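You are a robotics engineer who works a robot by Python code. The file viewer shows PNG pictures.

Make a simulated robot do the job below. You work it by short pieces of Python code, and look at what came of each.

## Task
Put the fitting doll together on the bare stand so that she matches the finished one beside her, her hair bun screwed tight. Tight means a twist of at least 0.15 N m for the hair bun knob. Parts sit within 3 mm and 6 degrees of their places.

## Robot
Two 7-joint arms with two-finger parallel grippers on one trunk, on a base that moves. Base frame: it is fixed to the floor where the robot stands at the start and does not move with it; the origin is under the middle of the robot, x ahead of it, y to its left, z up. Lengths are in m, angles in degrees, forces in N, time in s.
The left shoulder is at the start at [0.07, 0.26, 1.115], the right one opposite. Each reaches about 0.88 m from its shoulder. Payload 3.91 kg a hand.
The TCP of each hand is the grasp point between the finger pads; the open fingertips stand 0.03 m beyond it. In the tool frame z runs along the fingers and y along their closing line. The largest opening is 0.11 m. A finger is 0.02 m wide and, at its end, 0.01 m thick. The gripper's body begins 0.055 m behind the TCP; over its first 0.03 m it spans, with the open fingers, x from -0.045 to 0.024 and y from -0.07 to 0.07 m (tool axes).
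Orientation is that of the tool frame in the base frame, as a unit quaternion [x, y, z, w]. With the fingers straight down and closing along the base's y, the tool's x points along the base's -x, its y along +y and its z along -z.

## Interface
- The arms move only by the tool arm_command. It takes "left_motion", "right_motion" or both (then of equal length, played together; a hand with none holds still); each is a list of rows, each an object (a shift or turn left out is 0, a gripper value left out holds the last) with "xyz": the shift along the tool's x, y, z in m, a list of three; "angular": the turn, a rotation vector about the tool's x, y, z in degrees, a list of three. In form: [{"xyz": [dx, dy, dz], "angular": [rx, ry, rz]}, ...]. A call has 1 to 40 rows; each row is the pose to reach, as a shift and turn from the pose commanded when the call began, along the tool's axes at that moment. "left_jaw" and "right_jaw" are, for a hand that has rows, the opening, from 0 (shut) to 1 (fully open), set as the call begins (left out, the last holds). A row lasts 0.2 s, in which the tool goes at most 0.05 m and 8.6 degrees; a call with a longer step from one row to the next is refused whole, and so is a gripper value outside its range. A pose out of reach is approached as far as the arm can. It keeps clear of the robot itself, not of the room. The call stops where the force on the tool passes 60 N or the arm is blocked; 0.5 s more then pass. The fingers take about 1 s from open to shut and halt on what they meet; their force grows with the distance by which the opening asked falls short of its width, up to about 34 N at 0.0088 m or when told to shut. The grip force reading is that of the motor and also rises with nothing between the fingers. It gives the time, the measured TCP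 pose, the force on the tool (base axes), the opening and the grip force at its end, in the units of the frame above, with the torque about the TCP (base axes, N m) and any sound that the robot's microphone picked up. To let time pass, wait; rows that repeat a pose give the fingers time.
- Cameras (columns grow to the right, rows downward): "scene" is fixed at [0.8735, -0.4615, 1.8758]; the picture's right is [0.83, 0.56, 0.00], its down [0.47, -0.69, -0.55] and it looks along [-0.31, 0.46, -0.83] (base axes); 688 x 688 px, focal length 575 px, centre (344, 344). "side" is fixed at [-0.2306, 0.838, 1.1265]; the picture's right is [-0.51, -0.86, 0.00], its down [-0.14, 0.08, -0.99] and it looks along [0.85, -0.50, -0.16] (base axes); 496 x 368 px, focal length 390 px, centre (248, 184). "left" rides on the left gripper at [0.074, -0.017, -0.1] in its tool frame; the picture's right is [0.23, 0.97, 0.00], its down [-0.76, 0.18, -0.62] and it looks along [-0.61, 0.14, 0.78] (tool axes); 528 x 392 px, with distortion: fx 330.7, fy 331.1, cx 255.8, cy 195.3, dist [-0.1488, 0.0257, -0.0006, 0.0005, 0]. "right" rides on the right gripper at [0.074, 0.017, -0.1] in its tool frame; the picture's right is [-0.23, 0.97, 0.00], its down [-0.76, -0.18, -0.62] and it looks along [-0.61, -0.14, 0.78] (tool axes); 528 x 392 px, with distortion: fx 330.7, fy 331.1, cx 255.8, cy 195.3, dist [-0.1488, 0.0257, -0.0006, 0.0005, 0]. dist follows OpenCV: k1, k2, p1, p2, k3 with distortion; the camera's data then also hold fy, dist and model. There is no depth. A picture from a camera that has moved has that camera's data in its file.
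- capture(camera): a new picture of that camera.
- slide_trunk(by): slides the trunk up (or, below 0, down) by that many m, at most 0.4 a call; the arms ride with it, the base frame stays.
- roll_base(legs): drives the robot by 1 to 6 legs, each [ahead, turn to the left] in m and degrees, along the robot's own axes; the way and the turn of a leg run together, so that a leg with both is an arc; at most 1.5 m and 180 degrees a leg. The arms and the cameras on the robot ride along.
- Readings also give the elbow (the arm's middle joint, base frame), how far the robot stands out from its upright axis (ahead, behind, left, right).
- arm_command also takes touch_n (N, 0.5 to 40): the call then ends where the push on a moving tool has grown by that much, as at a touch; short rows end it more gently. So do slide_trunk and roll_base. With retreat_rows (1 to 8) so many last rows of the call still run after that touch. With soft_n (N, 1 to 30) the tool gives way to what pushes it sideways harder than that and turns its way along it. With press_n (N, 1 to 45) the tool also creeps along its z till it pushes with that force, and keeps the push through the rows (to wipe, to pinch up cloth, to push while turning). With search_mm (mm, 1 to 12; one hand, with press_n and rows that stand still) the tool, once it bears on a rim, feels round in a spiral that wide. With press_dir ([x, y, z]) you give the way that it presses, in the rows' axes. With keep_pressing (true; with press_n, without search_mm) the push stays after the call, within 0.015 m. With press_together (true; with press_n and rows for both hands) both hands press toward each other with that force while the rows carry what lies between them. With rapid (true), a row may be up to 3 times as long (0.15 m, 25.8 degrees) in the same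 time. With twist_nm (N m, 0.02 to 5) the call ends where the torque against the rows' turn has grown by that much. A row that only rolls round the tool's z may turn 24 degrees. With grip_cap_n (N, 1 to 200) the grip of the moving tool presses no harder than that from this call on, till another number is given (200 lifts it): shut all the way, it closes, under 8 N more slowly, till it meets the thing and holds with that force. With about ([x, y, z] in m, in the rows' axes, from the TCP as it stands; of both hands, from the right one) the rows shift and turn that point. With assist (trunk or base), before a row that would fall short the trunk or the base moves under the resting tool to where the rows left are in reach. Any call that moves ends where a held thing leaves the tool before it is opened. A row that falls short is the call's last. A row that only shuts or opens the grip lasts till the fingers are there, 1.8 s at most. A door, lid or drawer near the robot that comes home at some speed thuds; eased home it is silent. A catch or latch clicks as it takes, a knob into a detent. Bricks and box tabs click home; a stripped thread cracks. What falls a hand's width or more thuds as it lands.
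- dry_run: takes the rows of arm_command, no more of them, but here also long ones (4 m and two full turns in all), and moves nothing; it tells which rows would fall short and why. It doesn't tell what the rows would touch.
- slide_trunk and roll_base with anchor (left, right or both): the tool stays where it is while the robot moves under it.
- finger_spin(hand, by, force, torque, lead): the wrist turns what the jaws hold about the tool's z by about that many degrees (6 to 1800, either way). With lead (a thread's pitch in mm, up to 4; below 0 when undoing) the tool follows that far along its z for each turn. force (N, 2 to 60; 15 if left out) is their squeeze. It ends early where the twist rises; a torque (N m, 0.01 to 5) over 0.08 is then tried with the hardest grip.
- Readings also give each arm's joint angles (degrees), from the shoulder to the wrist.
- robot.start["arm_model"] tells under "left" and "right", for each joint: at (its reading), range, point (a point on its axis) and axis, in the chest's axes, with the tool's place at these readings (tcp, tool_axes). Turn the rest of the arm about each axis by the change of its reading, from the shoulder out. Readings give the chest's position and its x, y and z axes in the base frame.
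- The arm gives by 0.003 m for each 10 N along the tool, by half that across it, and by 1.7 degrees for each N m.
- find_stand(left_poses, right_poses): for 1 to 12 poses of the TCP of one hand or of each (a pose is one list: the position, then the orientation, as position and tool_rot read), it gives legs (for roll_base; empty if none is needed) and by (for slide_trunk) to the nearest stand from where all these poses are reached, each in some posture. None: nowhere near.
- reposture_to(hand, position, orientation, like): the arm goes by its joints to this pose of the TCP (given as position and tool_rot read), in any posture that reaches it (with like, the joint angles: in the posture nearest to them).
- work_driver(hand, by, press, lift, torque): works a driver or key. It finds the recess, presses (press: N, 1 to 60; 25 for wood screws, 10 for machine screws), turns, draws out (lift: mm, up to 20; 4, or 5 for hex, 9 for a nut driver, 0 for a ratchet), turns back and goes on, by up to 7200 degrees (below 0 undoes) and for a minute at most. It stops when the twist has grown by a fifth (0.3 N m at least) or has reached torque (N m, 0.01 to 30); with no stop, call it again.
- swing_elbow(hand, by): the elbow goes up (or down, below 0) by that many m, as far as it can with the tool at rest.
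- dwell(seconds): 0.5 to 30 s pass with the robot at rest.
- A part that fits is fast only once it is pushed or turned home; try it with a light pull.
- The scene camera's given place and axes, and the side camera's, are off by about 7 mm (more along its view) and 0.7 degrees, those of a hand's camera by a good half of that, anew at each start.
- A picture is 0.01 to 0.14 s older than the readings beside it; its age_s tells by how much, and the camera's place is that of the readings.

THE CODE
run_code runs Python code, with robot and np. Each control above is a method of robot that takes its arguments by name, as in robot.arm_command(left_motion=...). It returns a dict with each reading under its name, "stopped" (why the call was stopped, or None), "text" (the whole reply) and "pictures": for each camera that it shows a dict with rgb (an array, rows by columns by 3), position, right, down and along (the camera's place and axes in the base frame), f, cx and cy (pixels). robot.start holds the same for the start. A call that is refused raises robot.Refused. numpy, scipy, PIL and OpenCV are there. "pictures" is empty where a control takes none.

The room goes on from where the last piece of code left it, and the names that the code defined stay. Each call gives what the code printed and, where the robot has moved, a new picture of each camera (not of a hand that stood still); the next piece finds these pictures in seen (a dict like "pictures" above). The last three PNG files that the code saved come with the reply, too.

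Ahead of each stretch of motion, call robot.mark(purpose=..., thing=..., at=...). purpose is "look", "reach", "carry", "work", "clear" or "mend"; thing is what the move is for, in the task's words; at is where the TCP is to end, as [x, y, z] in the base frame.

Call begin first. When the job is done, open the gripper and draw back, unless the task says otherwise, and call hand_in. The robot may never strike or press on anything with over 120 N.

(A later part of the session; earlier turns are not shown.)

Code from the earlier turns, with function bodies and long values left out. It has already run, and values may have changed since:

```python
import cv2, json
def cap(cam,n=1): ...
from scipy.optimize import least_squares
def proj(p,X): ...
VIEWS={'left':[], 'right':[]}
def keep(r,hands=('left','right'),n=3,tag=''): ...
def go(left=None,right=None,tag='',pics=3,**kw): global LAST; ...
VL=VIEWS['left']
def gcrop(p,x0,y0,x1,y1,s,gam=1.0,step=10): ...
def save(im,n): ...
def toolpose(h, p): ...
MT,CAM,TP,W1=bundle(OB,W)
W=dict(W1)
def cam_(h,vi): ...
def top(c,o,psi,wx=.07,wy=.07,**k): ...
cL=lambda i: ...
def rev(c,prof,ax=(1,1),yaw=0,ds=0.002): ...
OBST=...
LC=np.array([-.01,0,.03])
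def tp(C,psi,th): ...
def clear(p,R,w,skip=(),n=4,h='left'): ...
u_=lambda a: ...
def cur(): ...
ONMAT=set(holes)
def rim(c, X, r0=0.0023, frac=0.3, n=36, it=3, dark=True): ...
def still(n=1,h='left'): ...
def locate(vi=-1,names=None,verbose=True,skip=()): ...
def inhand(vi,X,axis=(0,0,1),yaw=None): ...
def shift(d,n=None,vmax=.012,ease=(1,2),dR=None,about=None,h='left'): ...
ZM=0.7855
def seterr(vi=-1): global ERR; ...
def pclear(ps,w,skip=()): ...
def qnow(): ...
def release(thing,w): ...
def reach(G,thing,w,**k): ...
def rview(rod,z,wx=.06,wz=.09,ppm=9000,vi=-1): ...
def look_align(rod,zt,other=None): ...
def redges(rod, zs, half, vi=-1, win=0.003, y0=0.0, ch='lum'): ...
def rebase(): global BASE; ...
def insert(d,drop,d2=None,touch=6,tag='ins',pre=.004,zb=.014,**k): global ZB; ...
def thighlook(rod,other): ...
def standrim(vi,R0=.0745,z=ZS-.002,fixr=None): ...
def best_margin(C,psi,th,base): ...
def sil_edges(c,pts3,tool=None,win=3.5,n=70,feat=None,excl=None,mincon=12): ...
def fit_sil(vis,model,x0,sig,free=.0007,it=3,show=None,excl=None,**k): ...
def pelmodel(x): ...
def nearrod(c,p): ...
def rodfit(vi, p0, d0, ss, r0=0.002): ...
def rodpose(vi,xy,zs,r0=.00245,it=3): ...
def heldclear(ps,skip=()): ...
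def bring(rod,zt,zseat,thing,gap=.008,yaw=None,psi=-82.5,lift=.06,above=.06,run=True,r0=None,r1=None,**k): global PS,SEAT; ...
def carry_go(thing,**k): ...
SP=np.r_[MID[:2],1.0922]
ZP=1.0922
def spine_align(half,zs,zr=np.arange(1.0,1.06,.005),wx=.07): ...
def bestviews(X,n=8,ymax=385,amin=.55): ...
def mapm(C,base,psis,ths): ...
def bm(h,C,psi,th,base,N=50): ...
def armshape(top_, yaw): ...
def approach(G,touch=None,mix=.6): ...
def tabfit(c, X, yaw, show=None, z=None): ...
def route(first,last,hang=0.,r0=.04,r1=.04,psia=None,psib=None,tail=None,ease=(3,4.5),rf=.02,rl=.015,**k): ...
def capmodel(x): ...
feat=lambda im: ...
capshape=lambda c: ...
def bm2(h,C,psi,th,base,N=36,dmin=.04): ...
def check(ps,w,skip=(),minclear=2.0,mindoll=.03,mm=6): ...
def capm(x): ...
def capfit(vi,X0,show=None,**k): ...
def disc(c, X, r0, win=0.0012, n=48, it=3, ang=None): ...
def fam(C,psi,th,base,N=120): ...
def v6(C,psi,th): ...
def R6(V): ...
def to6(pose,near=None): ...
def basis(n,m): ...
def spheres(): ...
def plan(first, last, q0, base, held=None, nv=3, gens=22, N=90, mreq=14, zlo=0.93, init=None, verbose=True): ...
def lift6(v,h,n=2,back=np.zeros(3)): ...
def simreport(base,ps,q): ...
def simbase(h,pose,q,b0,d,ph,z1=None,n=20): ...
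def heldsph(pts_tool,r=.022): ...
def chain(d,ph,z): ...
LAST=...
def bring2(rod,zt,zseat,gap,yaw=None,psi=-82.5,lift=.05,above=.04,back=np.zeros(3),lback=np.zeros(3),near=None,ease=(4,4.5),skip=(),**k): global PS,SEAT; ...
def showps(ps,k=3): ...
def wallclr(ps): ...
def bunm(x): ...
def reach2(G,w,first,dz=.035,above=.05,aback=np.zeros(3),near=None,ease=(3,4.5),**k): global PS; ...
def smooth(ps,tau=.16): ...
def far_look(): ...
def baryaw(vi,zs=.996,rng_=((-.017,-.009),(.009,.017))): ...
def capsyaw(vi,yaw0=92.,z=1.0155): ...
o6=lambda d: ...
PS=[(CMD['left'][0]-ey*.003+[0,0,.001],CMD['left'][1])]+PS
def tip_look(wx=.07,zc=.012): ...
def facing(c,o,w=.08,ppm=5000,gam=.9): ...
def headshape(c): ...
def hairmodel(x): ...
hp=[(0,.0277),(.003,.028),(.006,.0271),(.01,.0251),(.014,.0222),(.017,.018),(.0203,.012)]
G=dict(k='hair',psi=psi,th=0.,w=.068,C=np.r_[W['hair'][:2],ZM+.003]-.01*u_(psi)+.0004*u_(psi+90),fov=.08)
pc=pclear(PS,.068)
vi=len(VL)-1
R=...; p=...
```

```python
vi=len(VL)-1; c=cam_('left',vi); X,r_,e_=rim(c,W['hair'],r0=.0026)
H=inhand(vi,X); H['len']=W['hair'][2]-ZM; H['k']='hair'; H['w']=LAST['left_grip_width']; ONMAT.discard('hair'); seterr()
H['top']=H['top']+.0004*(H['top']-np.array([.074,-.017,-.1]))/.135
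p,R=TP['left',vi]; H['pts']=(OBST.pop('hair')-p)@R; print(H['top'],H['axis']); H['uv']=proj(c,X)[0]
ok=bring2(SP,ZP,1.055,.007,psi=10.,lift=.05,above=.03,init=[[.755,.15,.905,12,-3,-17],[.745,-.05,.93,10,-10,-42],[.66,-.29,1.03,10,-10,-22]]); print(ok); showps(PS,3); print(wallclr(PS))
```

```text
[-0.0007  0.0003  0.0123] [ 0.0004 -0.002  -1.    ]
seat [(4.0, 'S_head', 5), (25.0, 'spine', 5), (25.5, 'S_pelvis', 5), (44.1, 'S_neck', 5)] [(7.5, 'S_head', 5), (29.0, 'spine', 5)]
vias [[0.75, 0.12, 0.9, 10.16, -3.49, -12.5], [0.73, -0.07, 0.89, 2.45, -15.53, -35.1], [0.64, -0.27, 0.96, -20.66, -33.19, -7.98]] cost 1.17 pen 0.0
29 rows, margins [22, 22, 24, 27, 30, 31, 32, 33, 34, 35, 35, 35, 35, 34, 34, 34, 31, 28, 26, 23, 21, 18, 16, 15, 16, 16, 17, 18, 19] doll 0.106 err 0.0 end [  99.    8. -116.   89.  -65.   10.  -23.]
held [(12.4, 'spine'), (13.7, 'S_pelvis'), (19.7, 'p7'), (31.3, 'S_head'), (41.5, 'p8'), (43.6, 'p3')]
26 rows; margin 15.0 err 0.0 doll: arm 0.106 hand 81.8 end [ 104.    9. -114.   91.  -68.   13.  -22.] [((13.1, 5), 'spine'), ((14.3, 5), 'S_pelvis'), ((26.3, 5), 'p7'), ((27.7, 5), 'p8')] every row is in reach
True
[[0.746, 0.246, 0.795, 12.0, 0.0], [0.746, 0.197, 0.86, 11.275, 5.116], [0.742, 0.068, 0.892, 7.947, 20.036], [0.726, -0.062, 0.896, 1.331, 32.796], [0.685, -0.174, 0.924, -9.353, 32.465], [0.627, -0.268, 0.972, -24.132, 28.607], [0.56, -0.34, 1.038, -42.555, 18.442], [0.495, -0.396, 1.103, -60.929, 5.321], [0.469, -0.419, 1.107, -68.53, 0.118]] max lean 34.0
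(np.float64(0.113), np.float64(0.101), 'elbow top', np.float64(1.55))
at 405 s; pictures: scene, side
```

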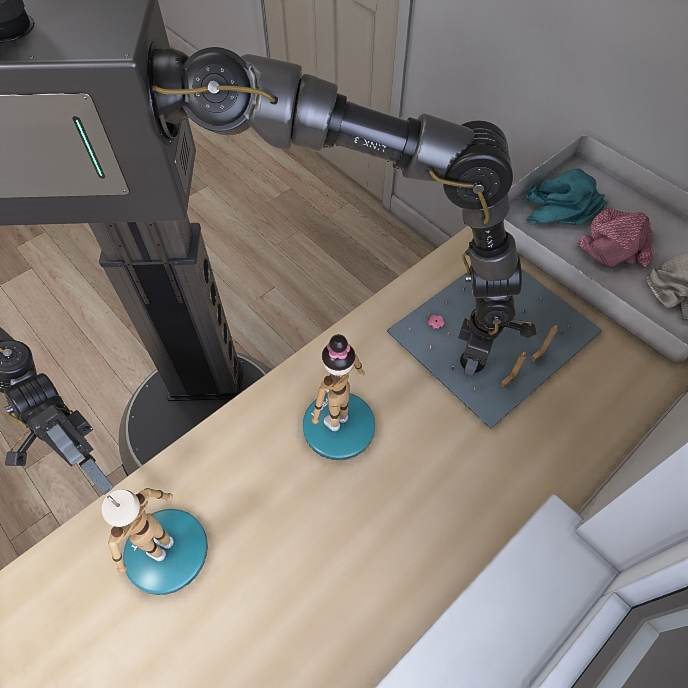

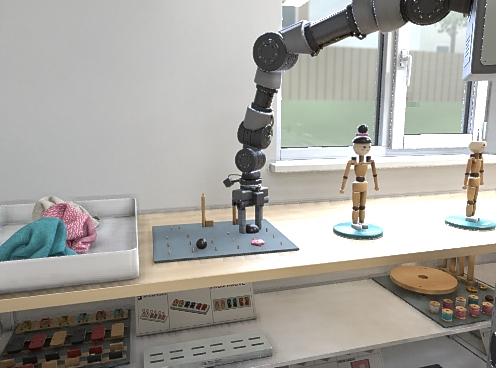

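```python
H['fwd']=np.array([1.,0,0])
ok=bring2(SP,ZP,1.055,.007,yaw=8.,lift=.05,above=.03,init=[[.755,.15,.905,12,-3,-17],[.735,-.06,.92,10,-12,-38],[.65,-.28,1.02,10,-18,-15]]); print(ok); showps(PS,3); print(wallclr(PS)); print(PS[-1][0])
```

```text
seat [(4.0, 'S_head', 5), (25.2, 'spine', 5), (25.6, 'S_pelvis', 5), (42.6, 'S_capF', 5)] [(7.5, 'S_head', 5), (29.2, 'spine', 5)]
vias [[0.73, 0.13, 0.9, 21.22, -3.48, -25.29], [0.74, -0.05, 0.9, 17.48, -22.35, -48.5], [0.64, -0.28, 1.0, 7.69, -31.93, -13.87]] cost 1.2 pen 0.0
29 rows, margins [22, 22, 24, 25, 26, 26, 27, 27, 28, 29, 29, 28, 28, 28, 28, 29, 29, 30, 31, 28, 24, 20, 16, 14, 15, 16, 16, 17, 18] doll 0.111 err 0.0 end [  99.    8. -116.   90.  -66.   10.   53.]
held [(18.5, 'spine'), (19.7, 'S_pelvis'), (19.7, 'p7'), (40.0, 'S_head'), (41.5, 'p8'), (43.6, 'p3')]
26 rows; margin 14.0 err 0.0 doll: arm 0.111 hand 79.2 end [ 104.    9. -114.   91.  -68.   13.   54.] [((26.3, 5), 'p7'), ((27.2, 2), 'spine'), ((27.7, 5), 'p8'), ((28.2, 2), 'S_pelvis')] every row is in reach
True
[[0.746, 0.246, 0.795, 12.0, 0.0], [0.741, 0.204, 0.859, 15.444, 9.541], [0.736, 0.092, 0.895, 19.886, 31.269], [0.732, -0.038, 0.905, 17.284, 46.074], [0.696, -0.152, 0.94, 13.195, 42.547], [0.644, -0.251, 0.988, 9.546, 33.794], [0.575, -0.334, 1.044, 7.913, 22.312], [0.497, -0.401, 1.104, 7.939, 6.776], [0.462, -0.429, 1.107, 8.0, 0.118]] max lean 46.0
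(np.float64(0.119), np.float64(0.119), 'elbow top', np.float64(1.55))
[ 0.4723 -0.4278  1.1318]
at 405 s; pictures: scene, side
```

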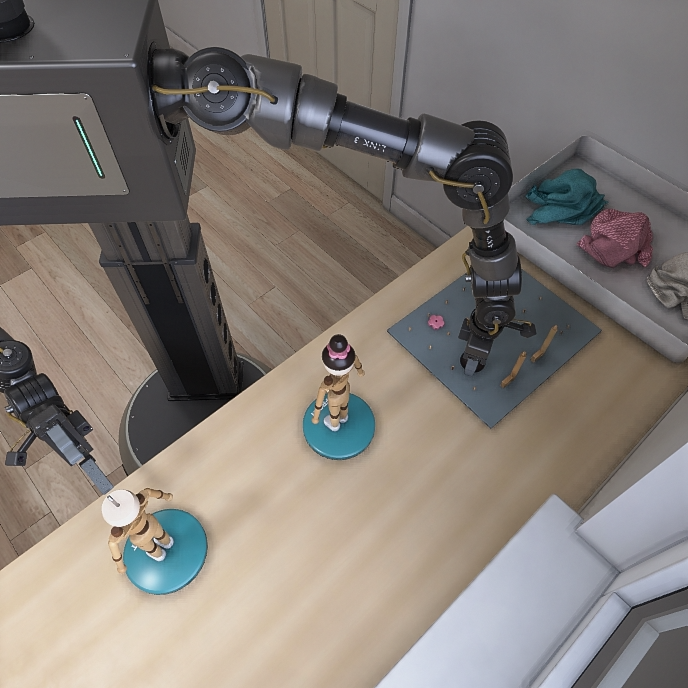

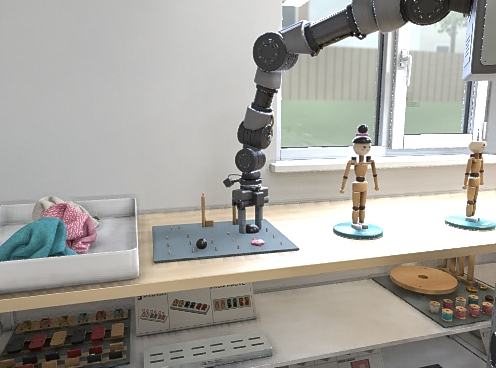

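```python
ok=carry_go('hair'); tip_look(wx=.08,zc=.01)
vi=len(VL)-1; c=cam_('left',vi); p,R=toolpose('left',VL[-1]); Xt=p+R@H['top']; X,r_,e_=rim(c,Xt,r0=.0027); print('bore',(X-Xt)*1000,r_,e_, proj(c,X), H['uv'])
```

```text
t 410.5 stopped None
left pos [0.4708, -0.427, 1.1337] -cmd mm [-1.5  0.8  1.9] rot err [-0.    0.02 -0.32] F [0.8, 0.6, -0.3] T [-0.03, -0.01, -0.02] grip 0.0557 13.2 j [104.6, 8.7, -114.8, 91.8, -67.2, 13.9, 54.5]
  >> left joints allow a turn about the tool's z of: [240.0, -120.0]
bottom-tip by readings (side, back, up) [ 1.7 -0.1  8.4] axis [ 0.0019 -0.0022  1.    ]
stand (array([-0.46,  1.27]), np.float64(74.83), 31, np.float64(0.09))
bore [0.0348 0.0026 0.    ] 0.0027548871030547103 0.017163263373916587 [[264.7275 166.2485]] [264.7323 166.3013]
at 411 s; pictures: scene, left, side, b.png, a.png
```

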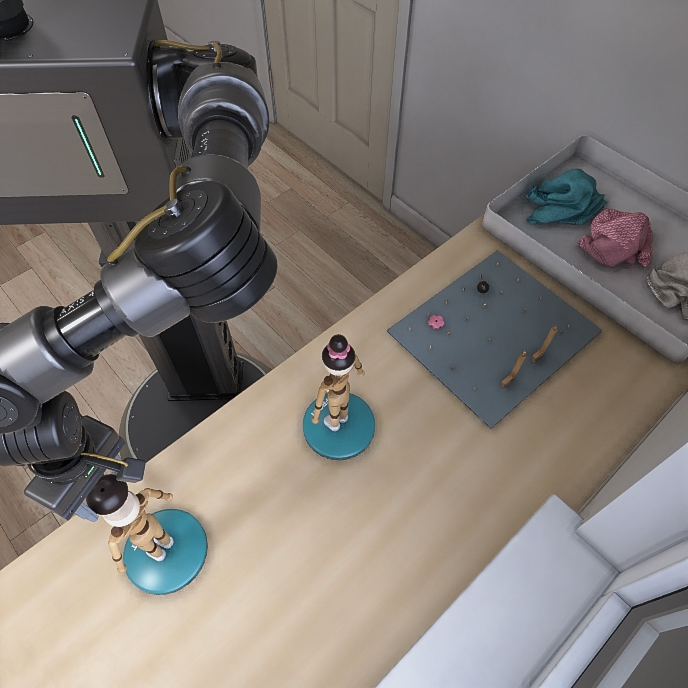

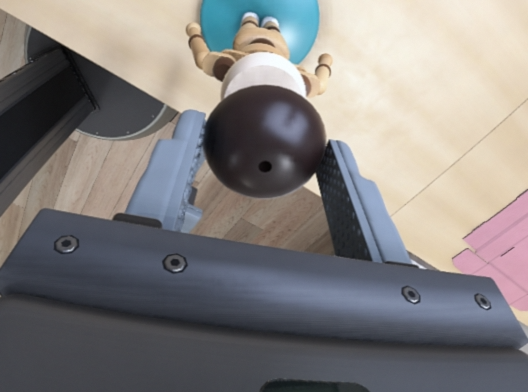

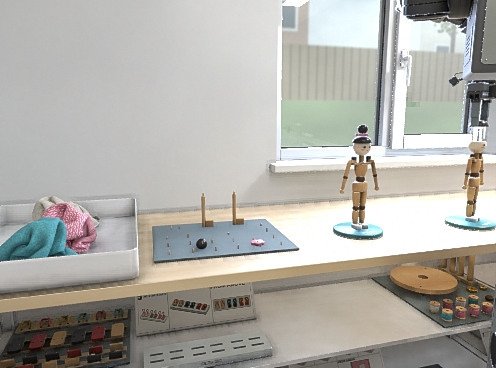

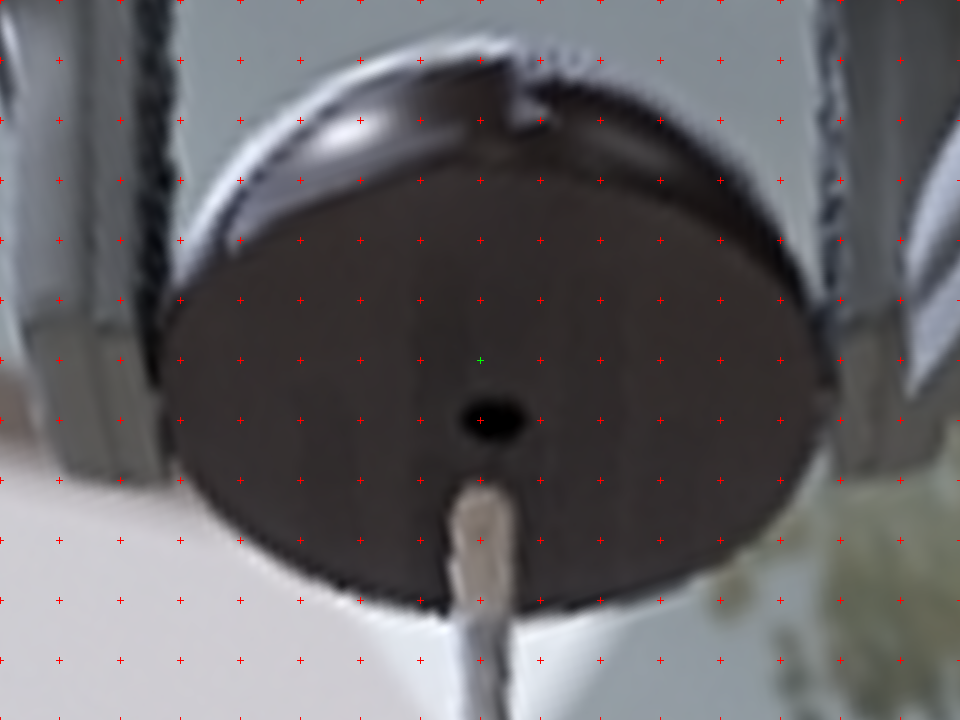

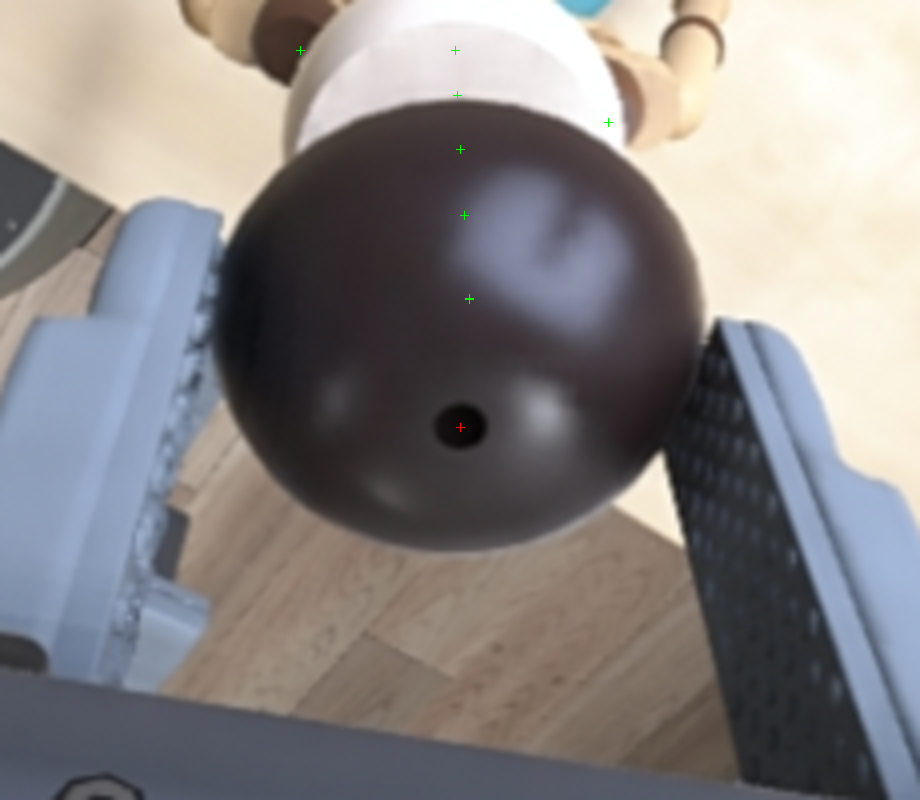

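```python
def headrim(vi,ang=np.arange(135,245,4.)):
    c=cam_('left',vi); X,r_,e_,n_=disc(c,np.r_[SP[:2],1.055],.0227,win=.0018,ang=ang,it=4); p,R=toolpose('left',VL[vi]); Xb=p+R@(H['top']-H['axis']*H['len'])
    print('head top',((X-SP)[:2]*1000).round(2),round(r_*1000,2),round(e_,3),n_,'bottom-head (side, back)',np.round([(Xb-X)@u_(97.5)*1000,(Xb-X)@u_(7.5)*1000],2))
headrim(len(VL)-1)
d=-.0009*u_(97.5)-.0005*u_(7.5)+[0,0,-.0048]
r=go(shift(d,n=2),tag='alignHair',pics=3); keep(r,['right'],3,'alignHair'); tip_look(wx=.04,zc=.005); headrim(len(VL)-1)
save(np.hstack([rview(SP,ZP+.005,.03,.04,14000,vi=i) for i in (74,-1)]),'b.png')
```

```text
head top [-0.11  0.14] 22.55 0.521 28 bottom-head (side, back) [ 1.57 -0.03]
t 411.2 stopped None
left pos [0.4703, -0.4294, 1.1282] -cmd mm [-1.6 -0.6  1.2] rot err [ 0.11  0.02 -0.32] F [-0.6, 0.1, 0.2] T [0.01, 0.0, 0.02] grip 0.0557 13.1 j [104.0, 8.4, -115.0, 91.2, -67.0, 13.6, 54.2]
  >> left joints allow a turn about the tool's z of: [240.0, -120.0]
bottom-tip by readings (side, back, up) [-0.6 -0.8  3.1] axis [-0.0003 -0.0024  1.    ]
stand (array([0.36, 0.14]), np.float64(74.66), 37, np.float64(0.14))
head top [0.66 1.16] 22.49 0.553 28 bottom-head (side, back) [-1.69 -1.61]
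at 411 s; pictures: scene, left, side, a.png, b.png
```

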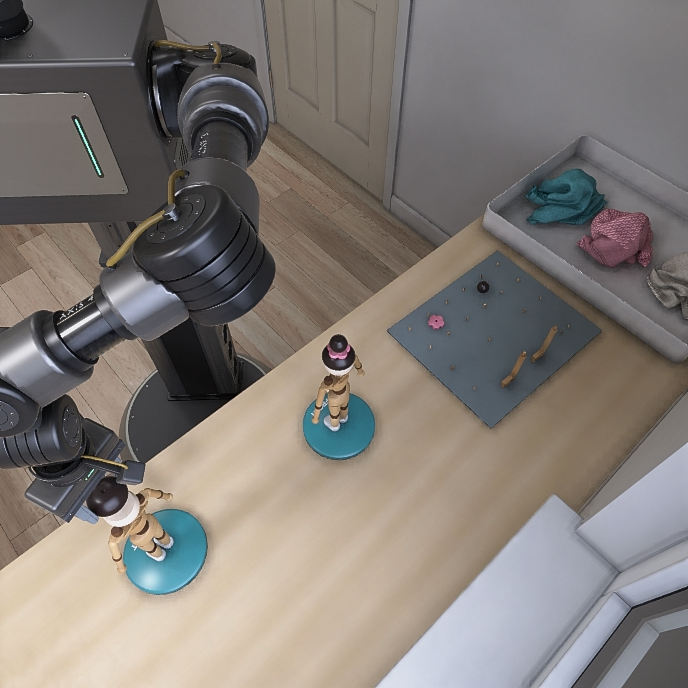

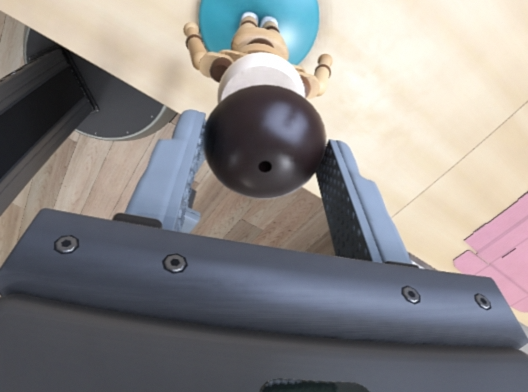

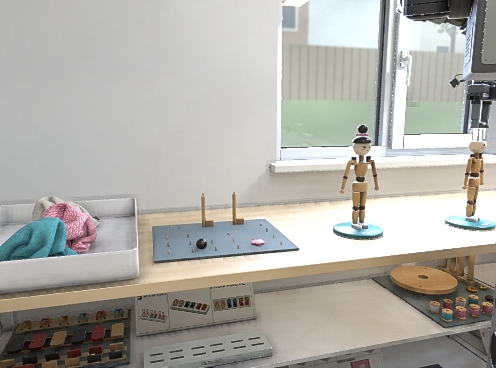

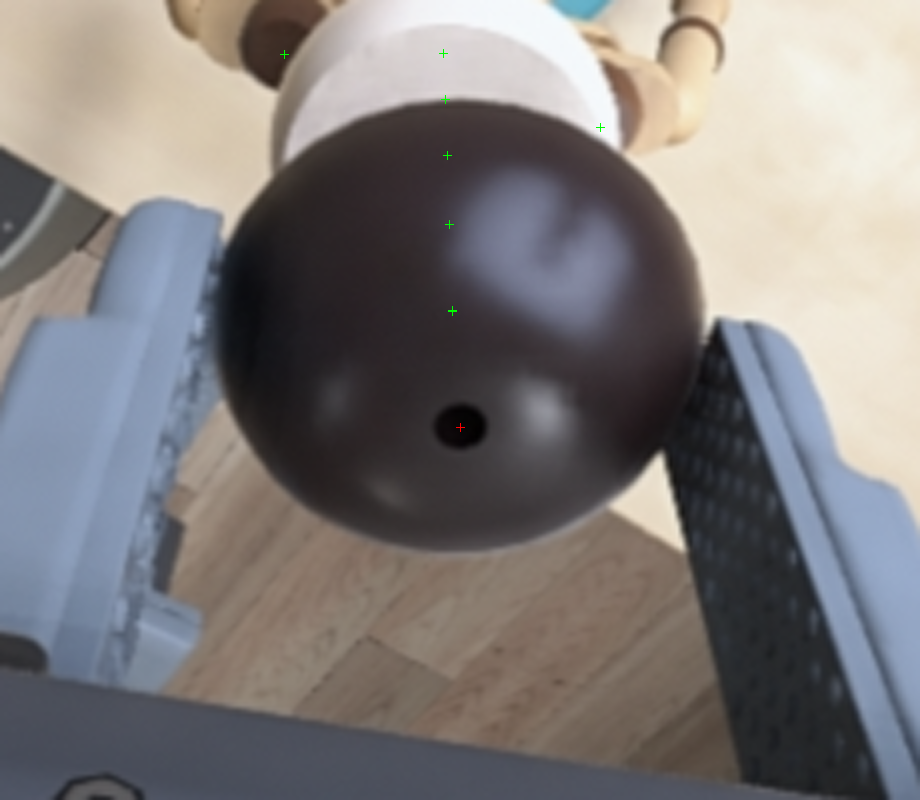

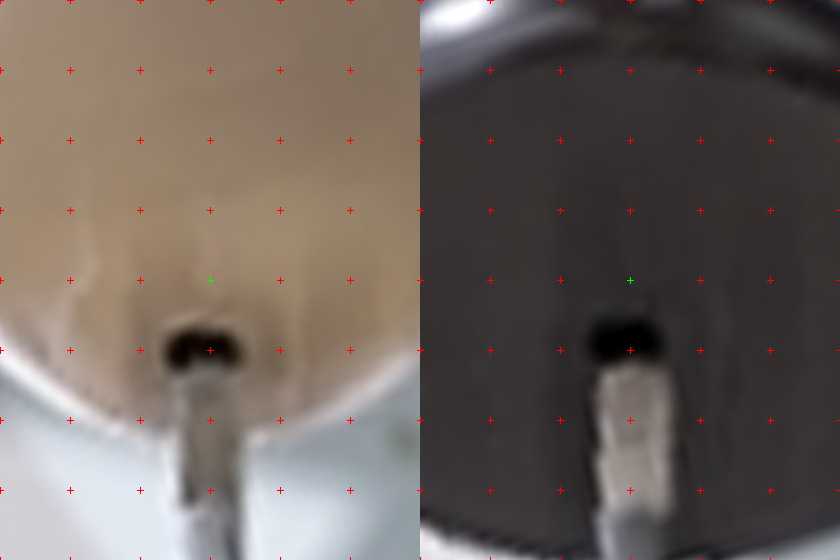

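```python
d=.0004*u_(97.5)+.0002*u_(7.5)
r=insert(d,0.0398,touch=3.5,tag='ins')
save(rview(SP,1.055,.09,.08,10000),'b.png')
```

```text
t 413.8 stopped None
left pos [0.4707, -0.4275, 1.0893] -cmd mm [-1.3  0.8  2.1] rot err [ 0.11  0.02 -0.32] F [-1.4, 0.9, 0.0] T [0.03, 0.01, -0.03] grip 0.0557 13.9 j [99.7, 7.9, -116.5, 89.4, -65.1, 10.1, 53.2]
  >> left joints allow a turn about the tool's z of: [240.0, -120.0]
top [ 0.4706 -0.427   1.0757] bottom z 1.0554 axis [ 0.0014 -0.0042  1.    ]
yaw 7.665001924851817
at 414 s; pictures: scene, left, side, b.png
```

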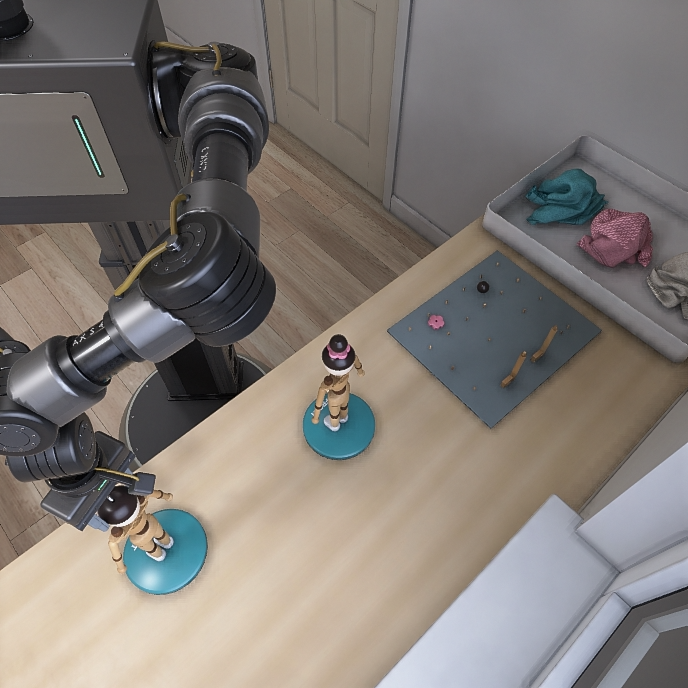

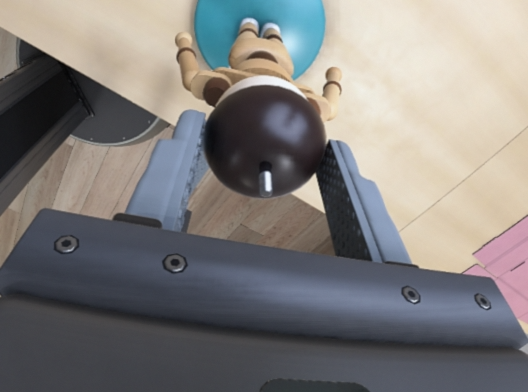

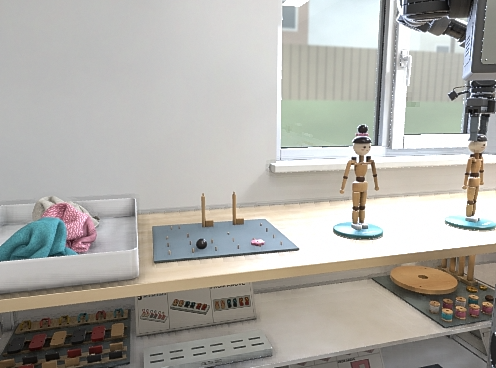

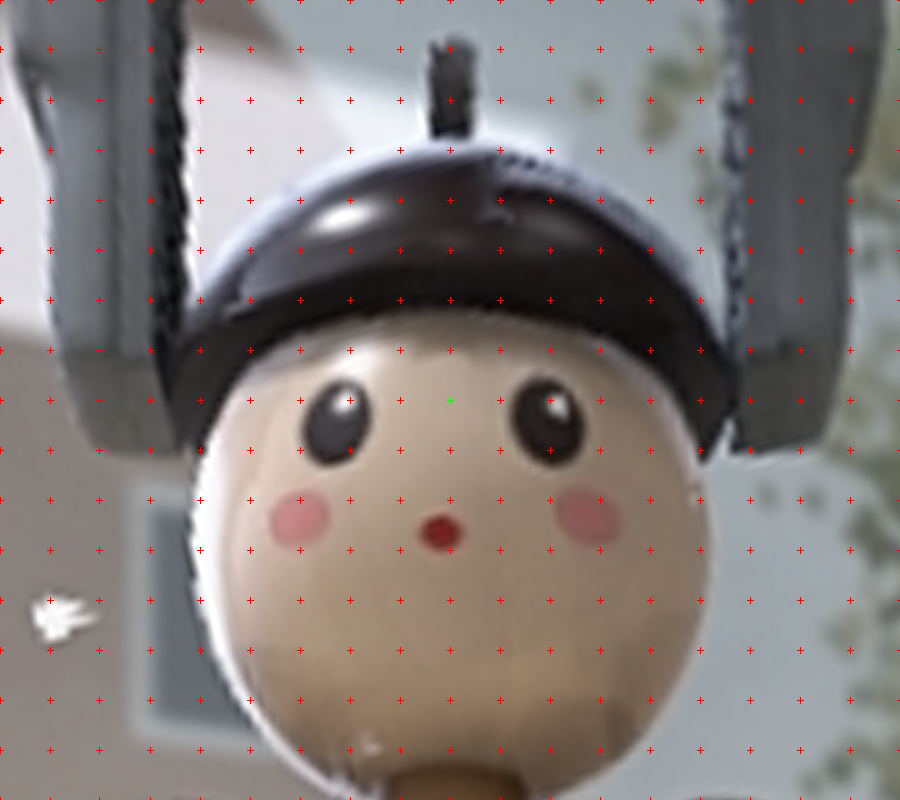

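```python
r=release('hair',.066); keep(r,['right'],2,'hair on')
OBST['S_hair']=rev(np.r_[SP[:2],1.055],hp)
save(rview(SP,1.055,.09,.08,8000),'b.png')
bv=bestviews(W['flower'],12); print(bv)
ims=[top(cL(b[1]),W['flower'],90,.06,.06,ppm=6000,grid=None) for b in bv[:8]]
save(np.vstack([np.hstack(ims[:4]),np.hstack(ims[4:8])]),'a.png')
D=np.array([0.5967,-0.0444,1.083])
print([(i,v['tag']) for i,v in enumerate(VIEWS['right'][:6])], [k for k in CAM if k[0]!='left'], VIEWS.keys())
```

```text
t 414.3 stopped None
left pos [0.4709, -0.4276, 1.0891] -cmd mm [-1.1  0.7  1.9] rot err [ 0.11  0.02 -0.32] F [-0.1, 0.8, 0.0] T [0.03, 0.01, -0.03] grip 0.0657 0.1 j [99.7, 7.9, -116.5, 89.3, -65.1, 10.1, 53.2]
  >> left joints allow a turn about the tool's z of: [240.0, -120.0]
[(0.17, 117, 56, 42), (0.17, 118, 56, 42), (0.171, 116, 56, 43), (0.178, 53, 68, -167), (0.179, 54, 68, -168), (0.197, 22, 78, -120), (0.2, 115, 61, 42), (0.215, 52, 69, -174), (0.431, 0, 68, 169), (0.591, 1, 74, 169)]
[(0, 'start'), (1, 'trunk'), (2, 'base'), (3, 'base2'), (4, 'trunk2'), (5, 'hover0')] [('right', 0), ('right', 5), ('scene', 0), ('side', 0)] dict_keys(['left', 'right'])
at 414 s; pictures: scene, left, side, b.png, a.png
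```

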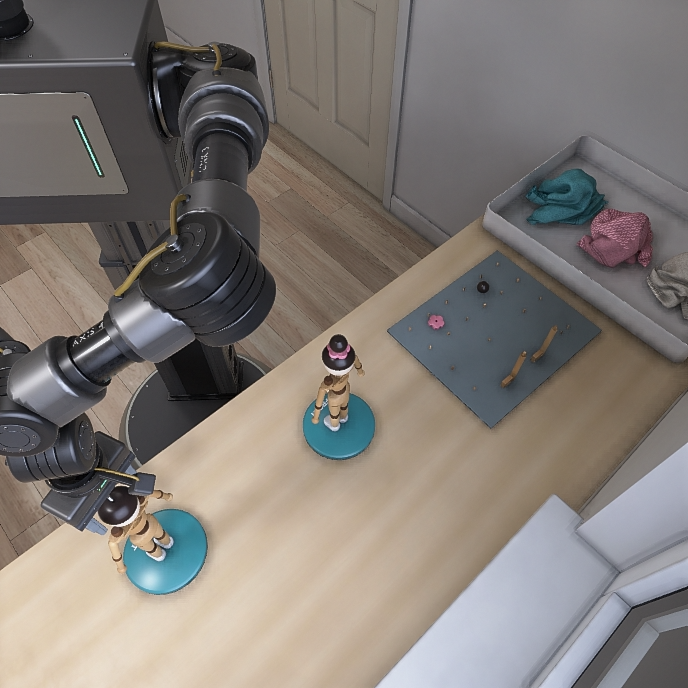

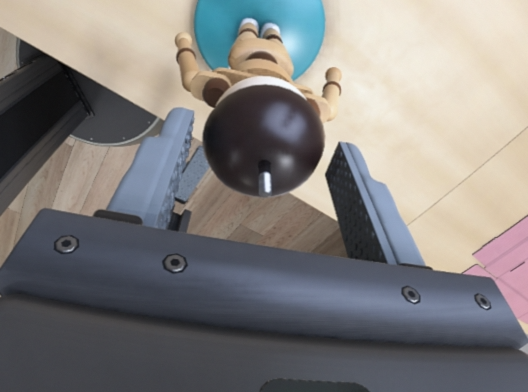

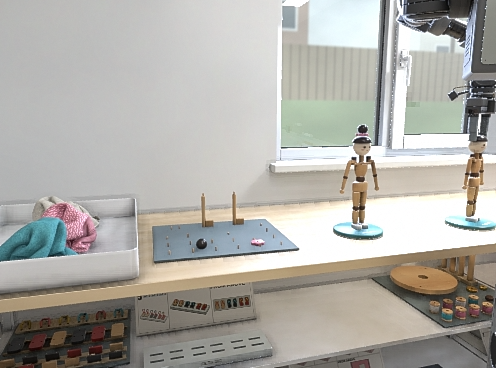

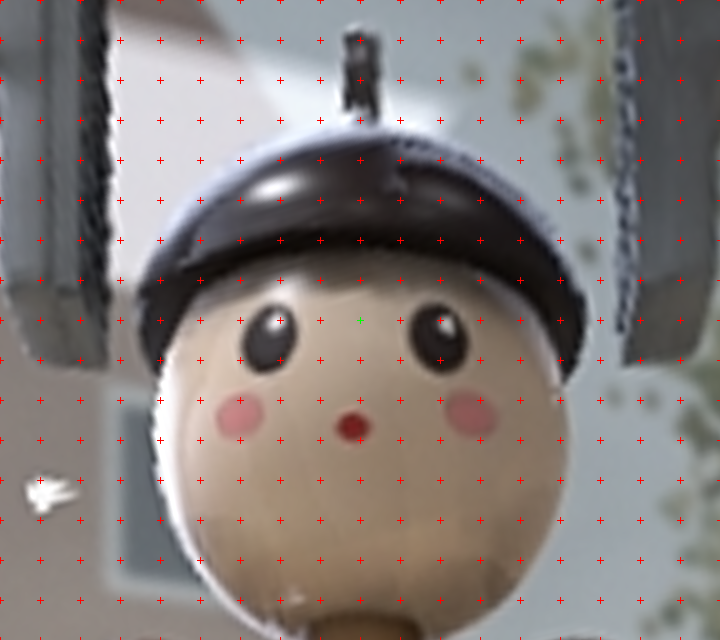

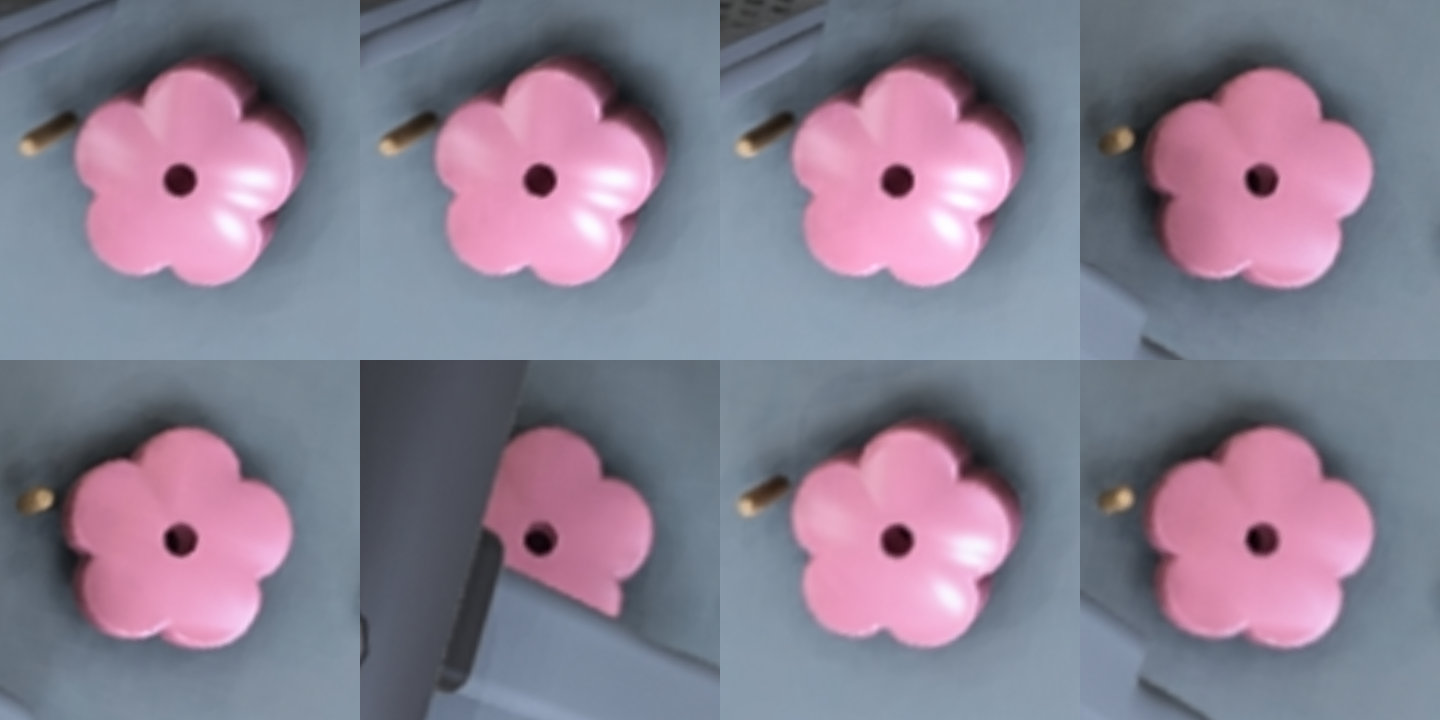

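```python
def flower_mask(c,cen,yaw,z0,z1,d,a,box,ss=6,bun=None):
    x0,y0,x1,y1=box; M=np.zeros(((y1-y0)*ss,(x1-x0)*ss),np.uint8); t=np.linspace(0,2*np.pi,48,endpoint=False)
    def fill(P,val):
        uv=(proj(c,P)-[x0,y0]+.5)*ss-.5; cv2.fillConvexPoly(M,np.round(cv2.convexHull(uv.astype(np.float32))*16).astype(np.int32),val,cv2.LINE_AA,4)
    for k in range(6):
        o=np.array(cen[:2])+(d*u_(yaw+72*k)[:2] if k<5 else 0); r=a if k<5 else d
        fill(np.vstack([np.c_[o[0]+r*np.cos(t),o[1]+r*np.sin(t),np.full(48,z)] for z in (z0,z1)]),255)
    if bun is not None:
        zc,rb=bun; fill(np.vstack([np.c_[cen[0]+rb*np.cos(b)*np.cos(t),cen[1]+rb*np.cos(b)*np.sin(t),np.full(48,zc+rb*np.sin(b))] for b in np.radians(np.arange(-60,61,10))]),0)
    return cv2.GaussianBlur(cv2.resize(M.astype(np.float32)/255,(x1-x0,y1-y0),interpolation=cv2.INTER_AREA),(0,0),.7)
def pink(im):
    f=im.astype(float); return (f[...,0]-f[...,1])/(f.mean(-1)+25)
def fitflower(cs,x0,bun=False,free=.0005,lo=None,hi=None,sig=None,show='a.png'):
    T=[];B=[]
    for c in cs:
        uv=proj(c,[x0[0],x0[1],x0[4]])[0]; h=int(.028*c.get('f',330)/np.linalg.norm(c['position']-[x0[0],x0[1],x0[4]])*1.15)+2
        box=(max(0,int(uv[0]-h)),max(0,int(uv[1]-h)),min(c['rgbf'].shape[1],int(uv[0]+h)),min(c['rgbf'].shape[0],int(uv[1]+h))); B.append(box)
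        P=pink(c['rgbf'][box[1]:box[3],box[0]:box[2]]); top_=np.percentile(P,93); l=(np.percentile(P,30) if lo is None else lo); T.append(np.clip((P-l)/(.75*top_-l+1e-6),0,1))
    n=len(x0); sig=np.array(sig)
    def rend(x,j): return flower_mask(cs[j],x[:2]+x[n+2*j:n+2*j+2],x[2],x[3],x[4],x[5],x[6],B[j],bun=(x[7],x[8]) if bun else None)
    def f(y):
        x=X0+y*S; return np.concatenate([y*2]+[((rend(x,j)-T[j])/.25).ravel() for j in range(len(cs))])
    X0=np.r_[x0,np.zeros(2*len(cs))]; S=np.r_[sig,np.full(2*len(cs),free)]
    def jac(y):
        return np.array([(f(y+e*.08)-f(y-e*.08))/.16 for e in np.eye(len(y))]).T
    s=least_squares(f,np.zeros(len(X0)),jac=jac,loss='soft_l1',max_nfev=25); x=X0+s.x*S
    print(x[:n].round(4),'offs',(x[n:]*1000).round(1),'cost',round(s.cost,1))
    ims=[]
    for j,c in enumerate(cs):
        b=B[j]; im=cv2.resize(np.clip(c['rgbf'][b[1]:b[3],b[0]:b[2]],0,255).astype(np.uint8),(400,400),interpolation=cv2.INTER_CUBIC); m=cv2.resize(rend(x,j),(400,400),interpolation=cv2.INTER_CUBIC)>.5
        cv2.drawContours(im,cv2.findContours(m.astype(np.uint8),cv2.RETR_LIST,cv2.CHAIN_APPROX_NONE)[0],-1,(0,255,0),1); ims.append(im)
    if show: save(np.hstack(ims),show)
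    return x[:n]
xf=fitflower([cL(i) for i in (117,53,115,52)],np.array([*W['flower'][:2],8,ZM,.792,.0095,.009]),sig=[.001,.001,10,.0005,.001,.002,.002])
```

```text
[0.6404 0.294  9.4468 0.7867 0.7918 0.0097 0.0098] offs [-0.1 -0.3  0.6  0.1 -0.5 -0.4  0.6  0.2] cost 1722.6
at 414 s; pictures: a.png
```

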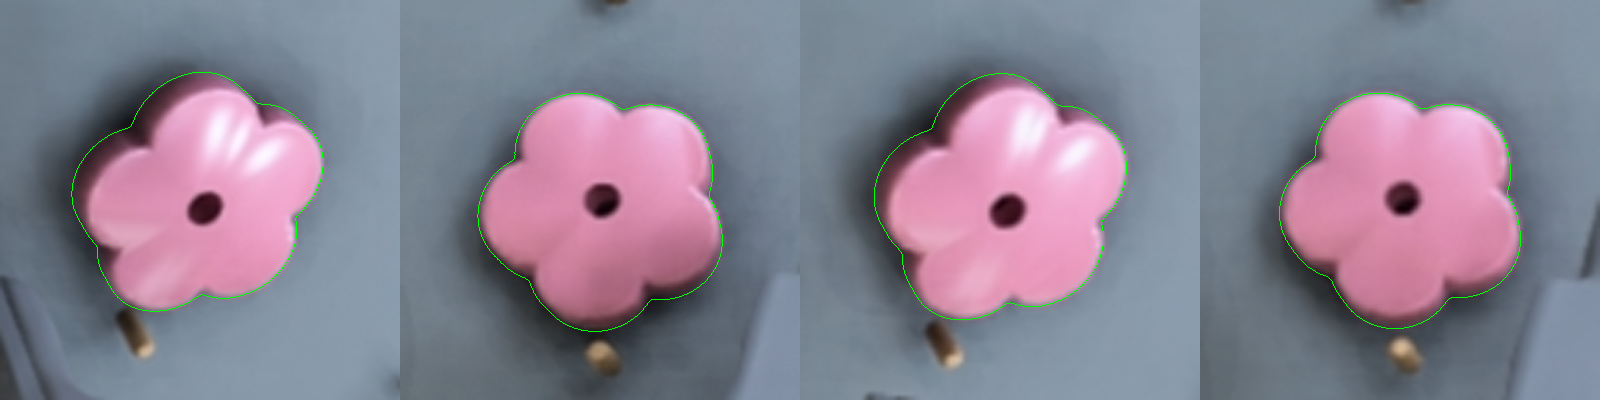

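```python
sc=cap('scene',8); cs0=dict(CAM['scene',0]); cs0['rgbf']=sc['rgbf']
sd=cap('side',8); cs1=dict(CAM['side',0]); cs1['rgbf']=sd['rgbf']
D=np.array([0.5962,-0.0438,1.080])
for i in range(5):
    c=cam_('right',i); print(i,proj(c,D)[0].round(),np.linalg.norm(c['position']-D).round(3),c['position'])
print([(i,proj(cL(i),D)[0].round()) for i in range(len(VL)) if (D-cL(i)['position'])@cL(i)['along']>.05 and 0<proj(cL(i),D)[0][0]<528 and 0<proj(cL(i),D)[0][1]<392 and (D-cL(i)['position'])@cL(i)['along']/np.linalg.norm(D-cL(i)['position'])>.6])
save(np.hstack([facing(cam_('right',4),D,.07,ppm=7000),facing(cs0,D,.07,ppm=7000),facing(cs1,D,.07,ppm=7000)]),'b.png')
for y0 in (190,200):
    xd=fitflower([cam_('right',4)],np.array([D[0],D[1],y0,1.074,1.080,.0097,.0095,1.095,.014]),bun=True,sig=[.003,.003,20,.002,.002,.0002,.0002,.002,.0005],lo=.25,show='a.png')
    xs=fitflower([cs0],np.array([D[0],D[1],y0,1.074,1.080,.0097,.0095,1.095,.014]),bun=True,sig=[.003,.003,20,.002,.002,.0002,.0002,.002,.0005],lo=.25,show='c.png')
```

```text
0 [319. 366.] 0.38 [ 0.2457 -0.0297  1.2271]
1 [302. 247.] 0.473 [ 0.2455 -0.0296  1.3969]
2 [639.  37.] 0.512 [ 0.2378 -0.2258  1.3972]
3 [545. 141.] 0.503 [ 0.2231 -0.1607  1.3967]
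4 [504. 110.] 0.563 [ 0.2236 -0.1582  1.4866]
[]
[  0.5987  -0.0428 195.4936   1.074    1.0796   0.0096   0.0089   1.0993   0.016 ] offs [0.  0.1] cost 116.1
[  0.5949  -0.0421 188.5551   1.0754   1.0755   0.01     0.011    1.0966   0.0138] offs [-0.  0.] cost 189.1
[  0.5986  -0.0427 195.4118   1.0741   1.0794   0.0092   0.0093   1.1006   0.0168] offs [ 0.1 -0. ] cost 115.9
[  0.5949  -0.0421 188.8351   1.0755   1.0755   0.0098   0.0112   1.0966   0.0138] offs [0. 0.] cost 188.6
at 414 s; pictures: b.png, a.png, c.png
```

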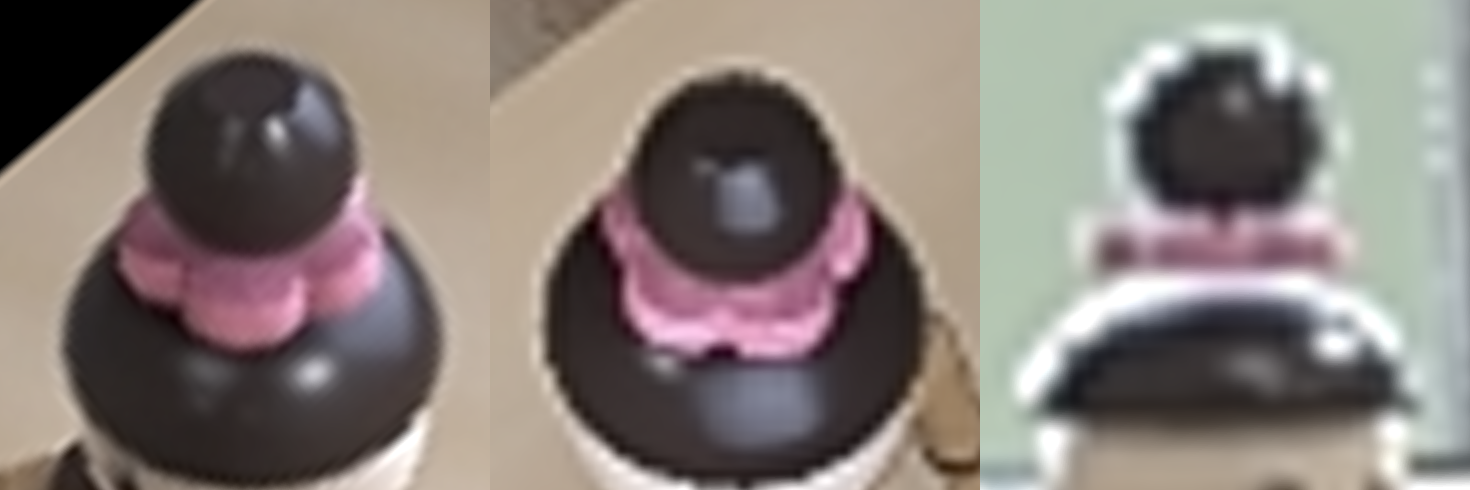

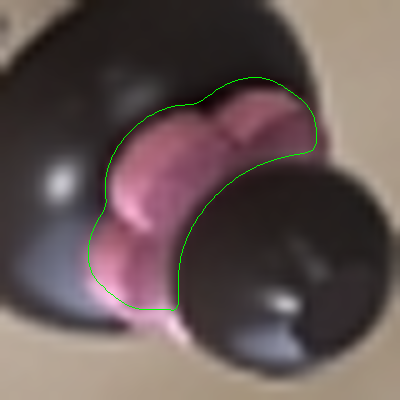

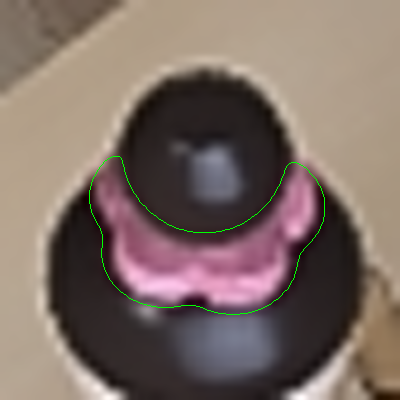

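```python
psi=27.4
G=dict(k='flower',psi=psi,th=0.,w=.048,C=np.r_[W['flower'][:2],ZM+.003]-.01*u_(psi)+(.0003-.0009)*u_(psi+90),fov=.06,yaw=297.4)
print(clear(*tp(G['C'],psi,0),.048),clear(*tp(G['C'],psi,0),.036))
OBST['spine']=rev(np.r_[SP[:2],1.075],[(0,.0025),(ZP-1.075,.0025)])
a=to6(cur()); first=lift6(a,.04,back=np.r_[.02*u_(7.3)[:2],0])
ok=reach2(G,.066,first,dz=.025,above=.05,near=a[3],init=[[.66,-.26,.96,14,-22,-10],[.74,-.02,.89,22,-12,-42],[.67,.23,.89,25,2,-12]]); print(ok); print(pclear(PS,.048)); showps(PS[:6],1)
```

```text
[(5.4, 'flower', 2), (8.6, 'p5', 2), (16.9, 'p2', 5), (59.4, 'pA_toe', 2)] [(-0.6, 'flower', 2), (6.3, 'p5', 2), (16.9, 'p2', 5), (58.8, 'pA_toe', 2)]
vias [[0.68, -0.21, 0.92, 17.2, -33.13, -8.93], [0.71, 0.02, 0.88, 25.46, -21.24, -45.53], [0.65, 0.25, 0.89, 34.22, -2.07, -15.29]] cost 1.22 pen 0.0
27 rows, margins [18, 18, 21, 24, 27, 28, 27, 25, 24, 24, 23, 24, 25, 27, 27, 26, 25, 23, 22, 20, 19, 18, 18, 15, 13, 13, 12] doll 0.113 err 0.0 end [  33.   81. -135.   86.   12.   -4.   -3.]
[[0.465, -0.429, 1.068, 8.0, 0.118], [0.554, -0.349, 1.033, 11.285, 12.231], [0.646, -0.237, 0.952, 15.896, 27.381], [0.698, -0.091, 0.9, 21.505, 38.842], [0.692, 0.077, 0.886, 27.767, 39.135], [0.647, 0.248, 0.884, 32.162, 13.237], [0.629, 0.29, 0.818, 27.4, 0.0]] max lean 43.0
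(np.float64(0.11), np.float64(0.122), 'elbow top', np.float64(1.53))
26 rows; margin 13.0 err 0.0 doll: arm 0.113 hand 57.1 end [  35.   86. -134.   91.    8.   -4.   -6.] [((8.4, 2), 'S_hair'), ((16.7, 2), 'S_head'), ((25.2, 2), 'p5'), ((25.8, 2), 'flower')] every row is in reach
True
[((1.3, 2), 'S_hair'), ((14.9, 5), 'S_head'), ((20.3, 2), 'spine'), ((20.9, 2), 'S_pelvis')]
[[0.465, -0.429, 1.068, 8.0, 0.118], [0.478, -0.426, 1.088, 8.089, 0.317], [0.504, -0.401, 1.073, 9.097, 4.063], [0.53, -0.375, 1.054, 10.191, 8.146], [0.554, -0.349, 1.033, 11.285, 12.231], [0.579, -0.322, 1.012, 12.378, 16.317]] max lean 16.0
at 414 s; pictures: scene, side
```

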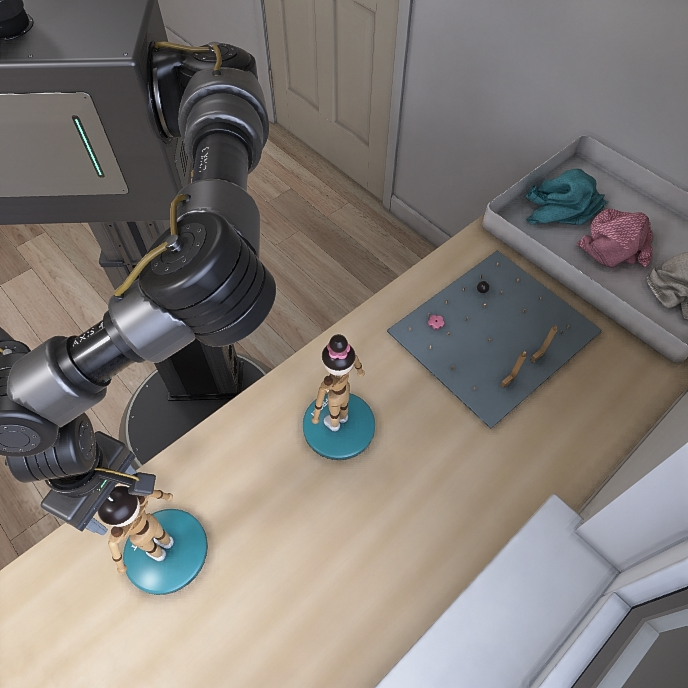

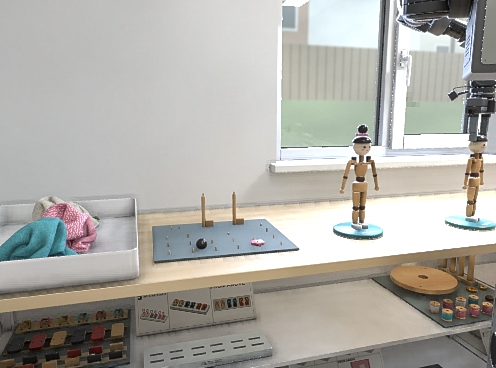

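```python
robot.mark(purpose='reach',thing='flower',at=[float(x) for x in tp(G['C'],G['psi'],0)[0]])
r=go(PS,tag='preflower',pics=4); keep(r,['right'],2,'away'); locate(); print(seterr())
save(top(cam_('left',len(VL)-1),W['flower'],G['psi'],.08,.08,ppm=8000),'a.png')
save(rview(SP,1.04,.11,.12,7000),'b.png')
```

```text
t 419.9 stopped None
left pos [0.6406, 0.2933, 0.8446] -cmd mm [ 2.4 -1.1  1.4] rot err [-0.22 -0.05  0.03] F [0.7, -0.4, 0.2] T [0.04, -0.02, -0.02] grip 0.0657 0.1 j [29.6, 86.5, -126.6, 91.0, 7.1, -4.0, -6.9]
  >> left joints allow a turn about the tool's z of: [160.0, -180.0]
view 131 shift [ 0.3  0.6 -0.3] [ 0. -0.  0.] true-cmd [2.7 0.2 1. ] [-0.18 -0.13 -0.06] {'flower': [-0.0, -0.0]}
[0.0027 0.0002 0.001 ]
at 420 s; pictures: scene, left, side, a.png, b.png
```

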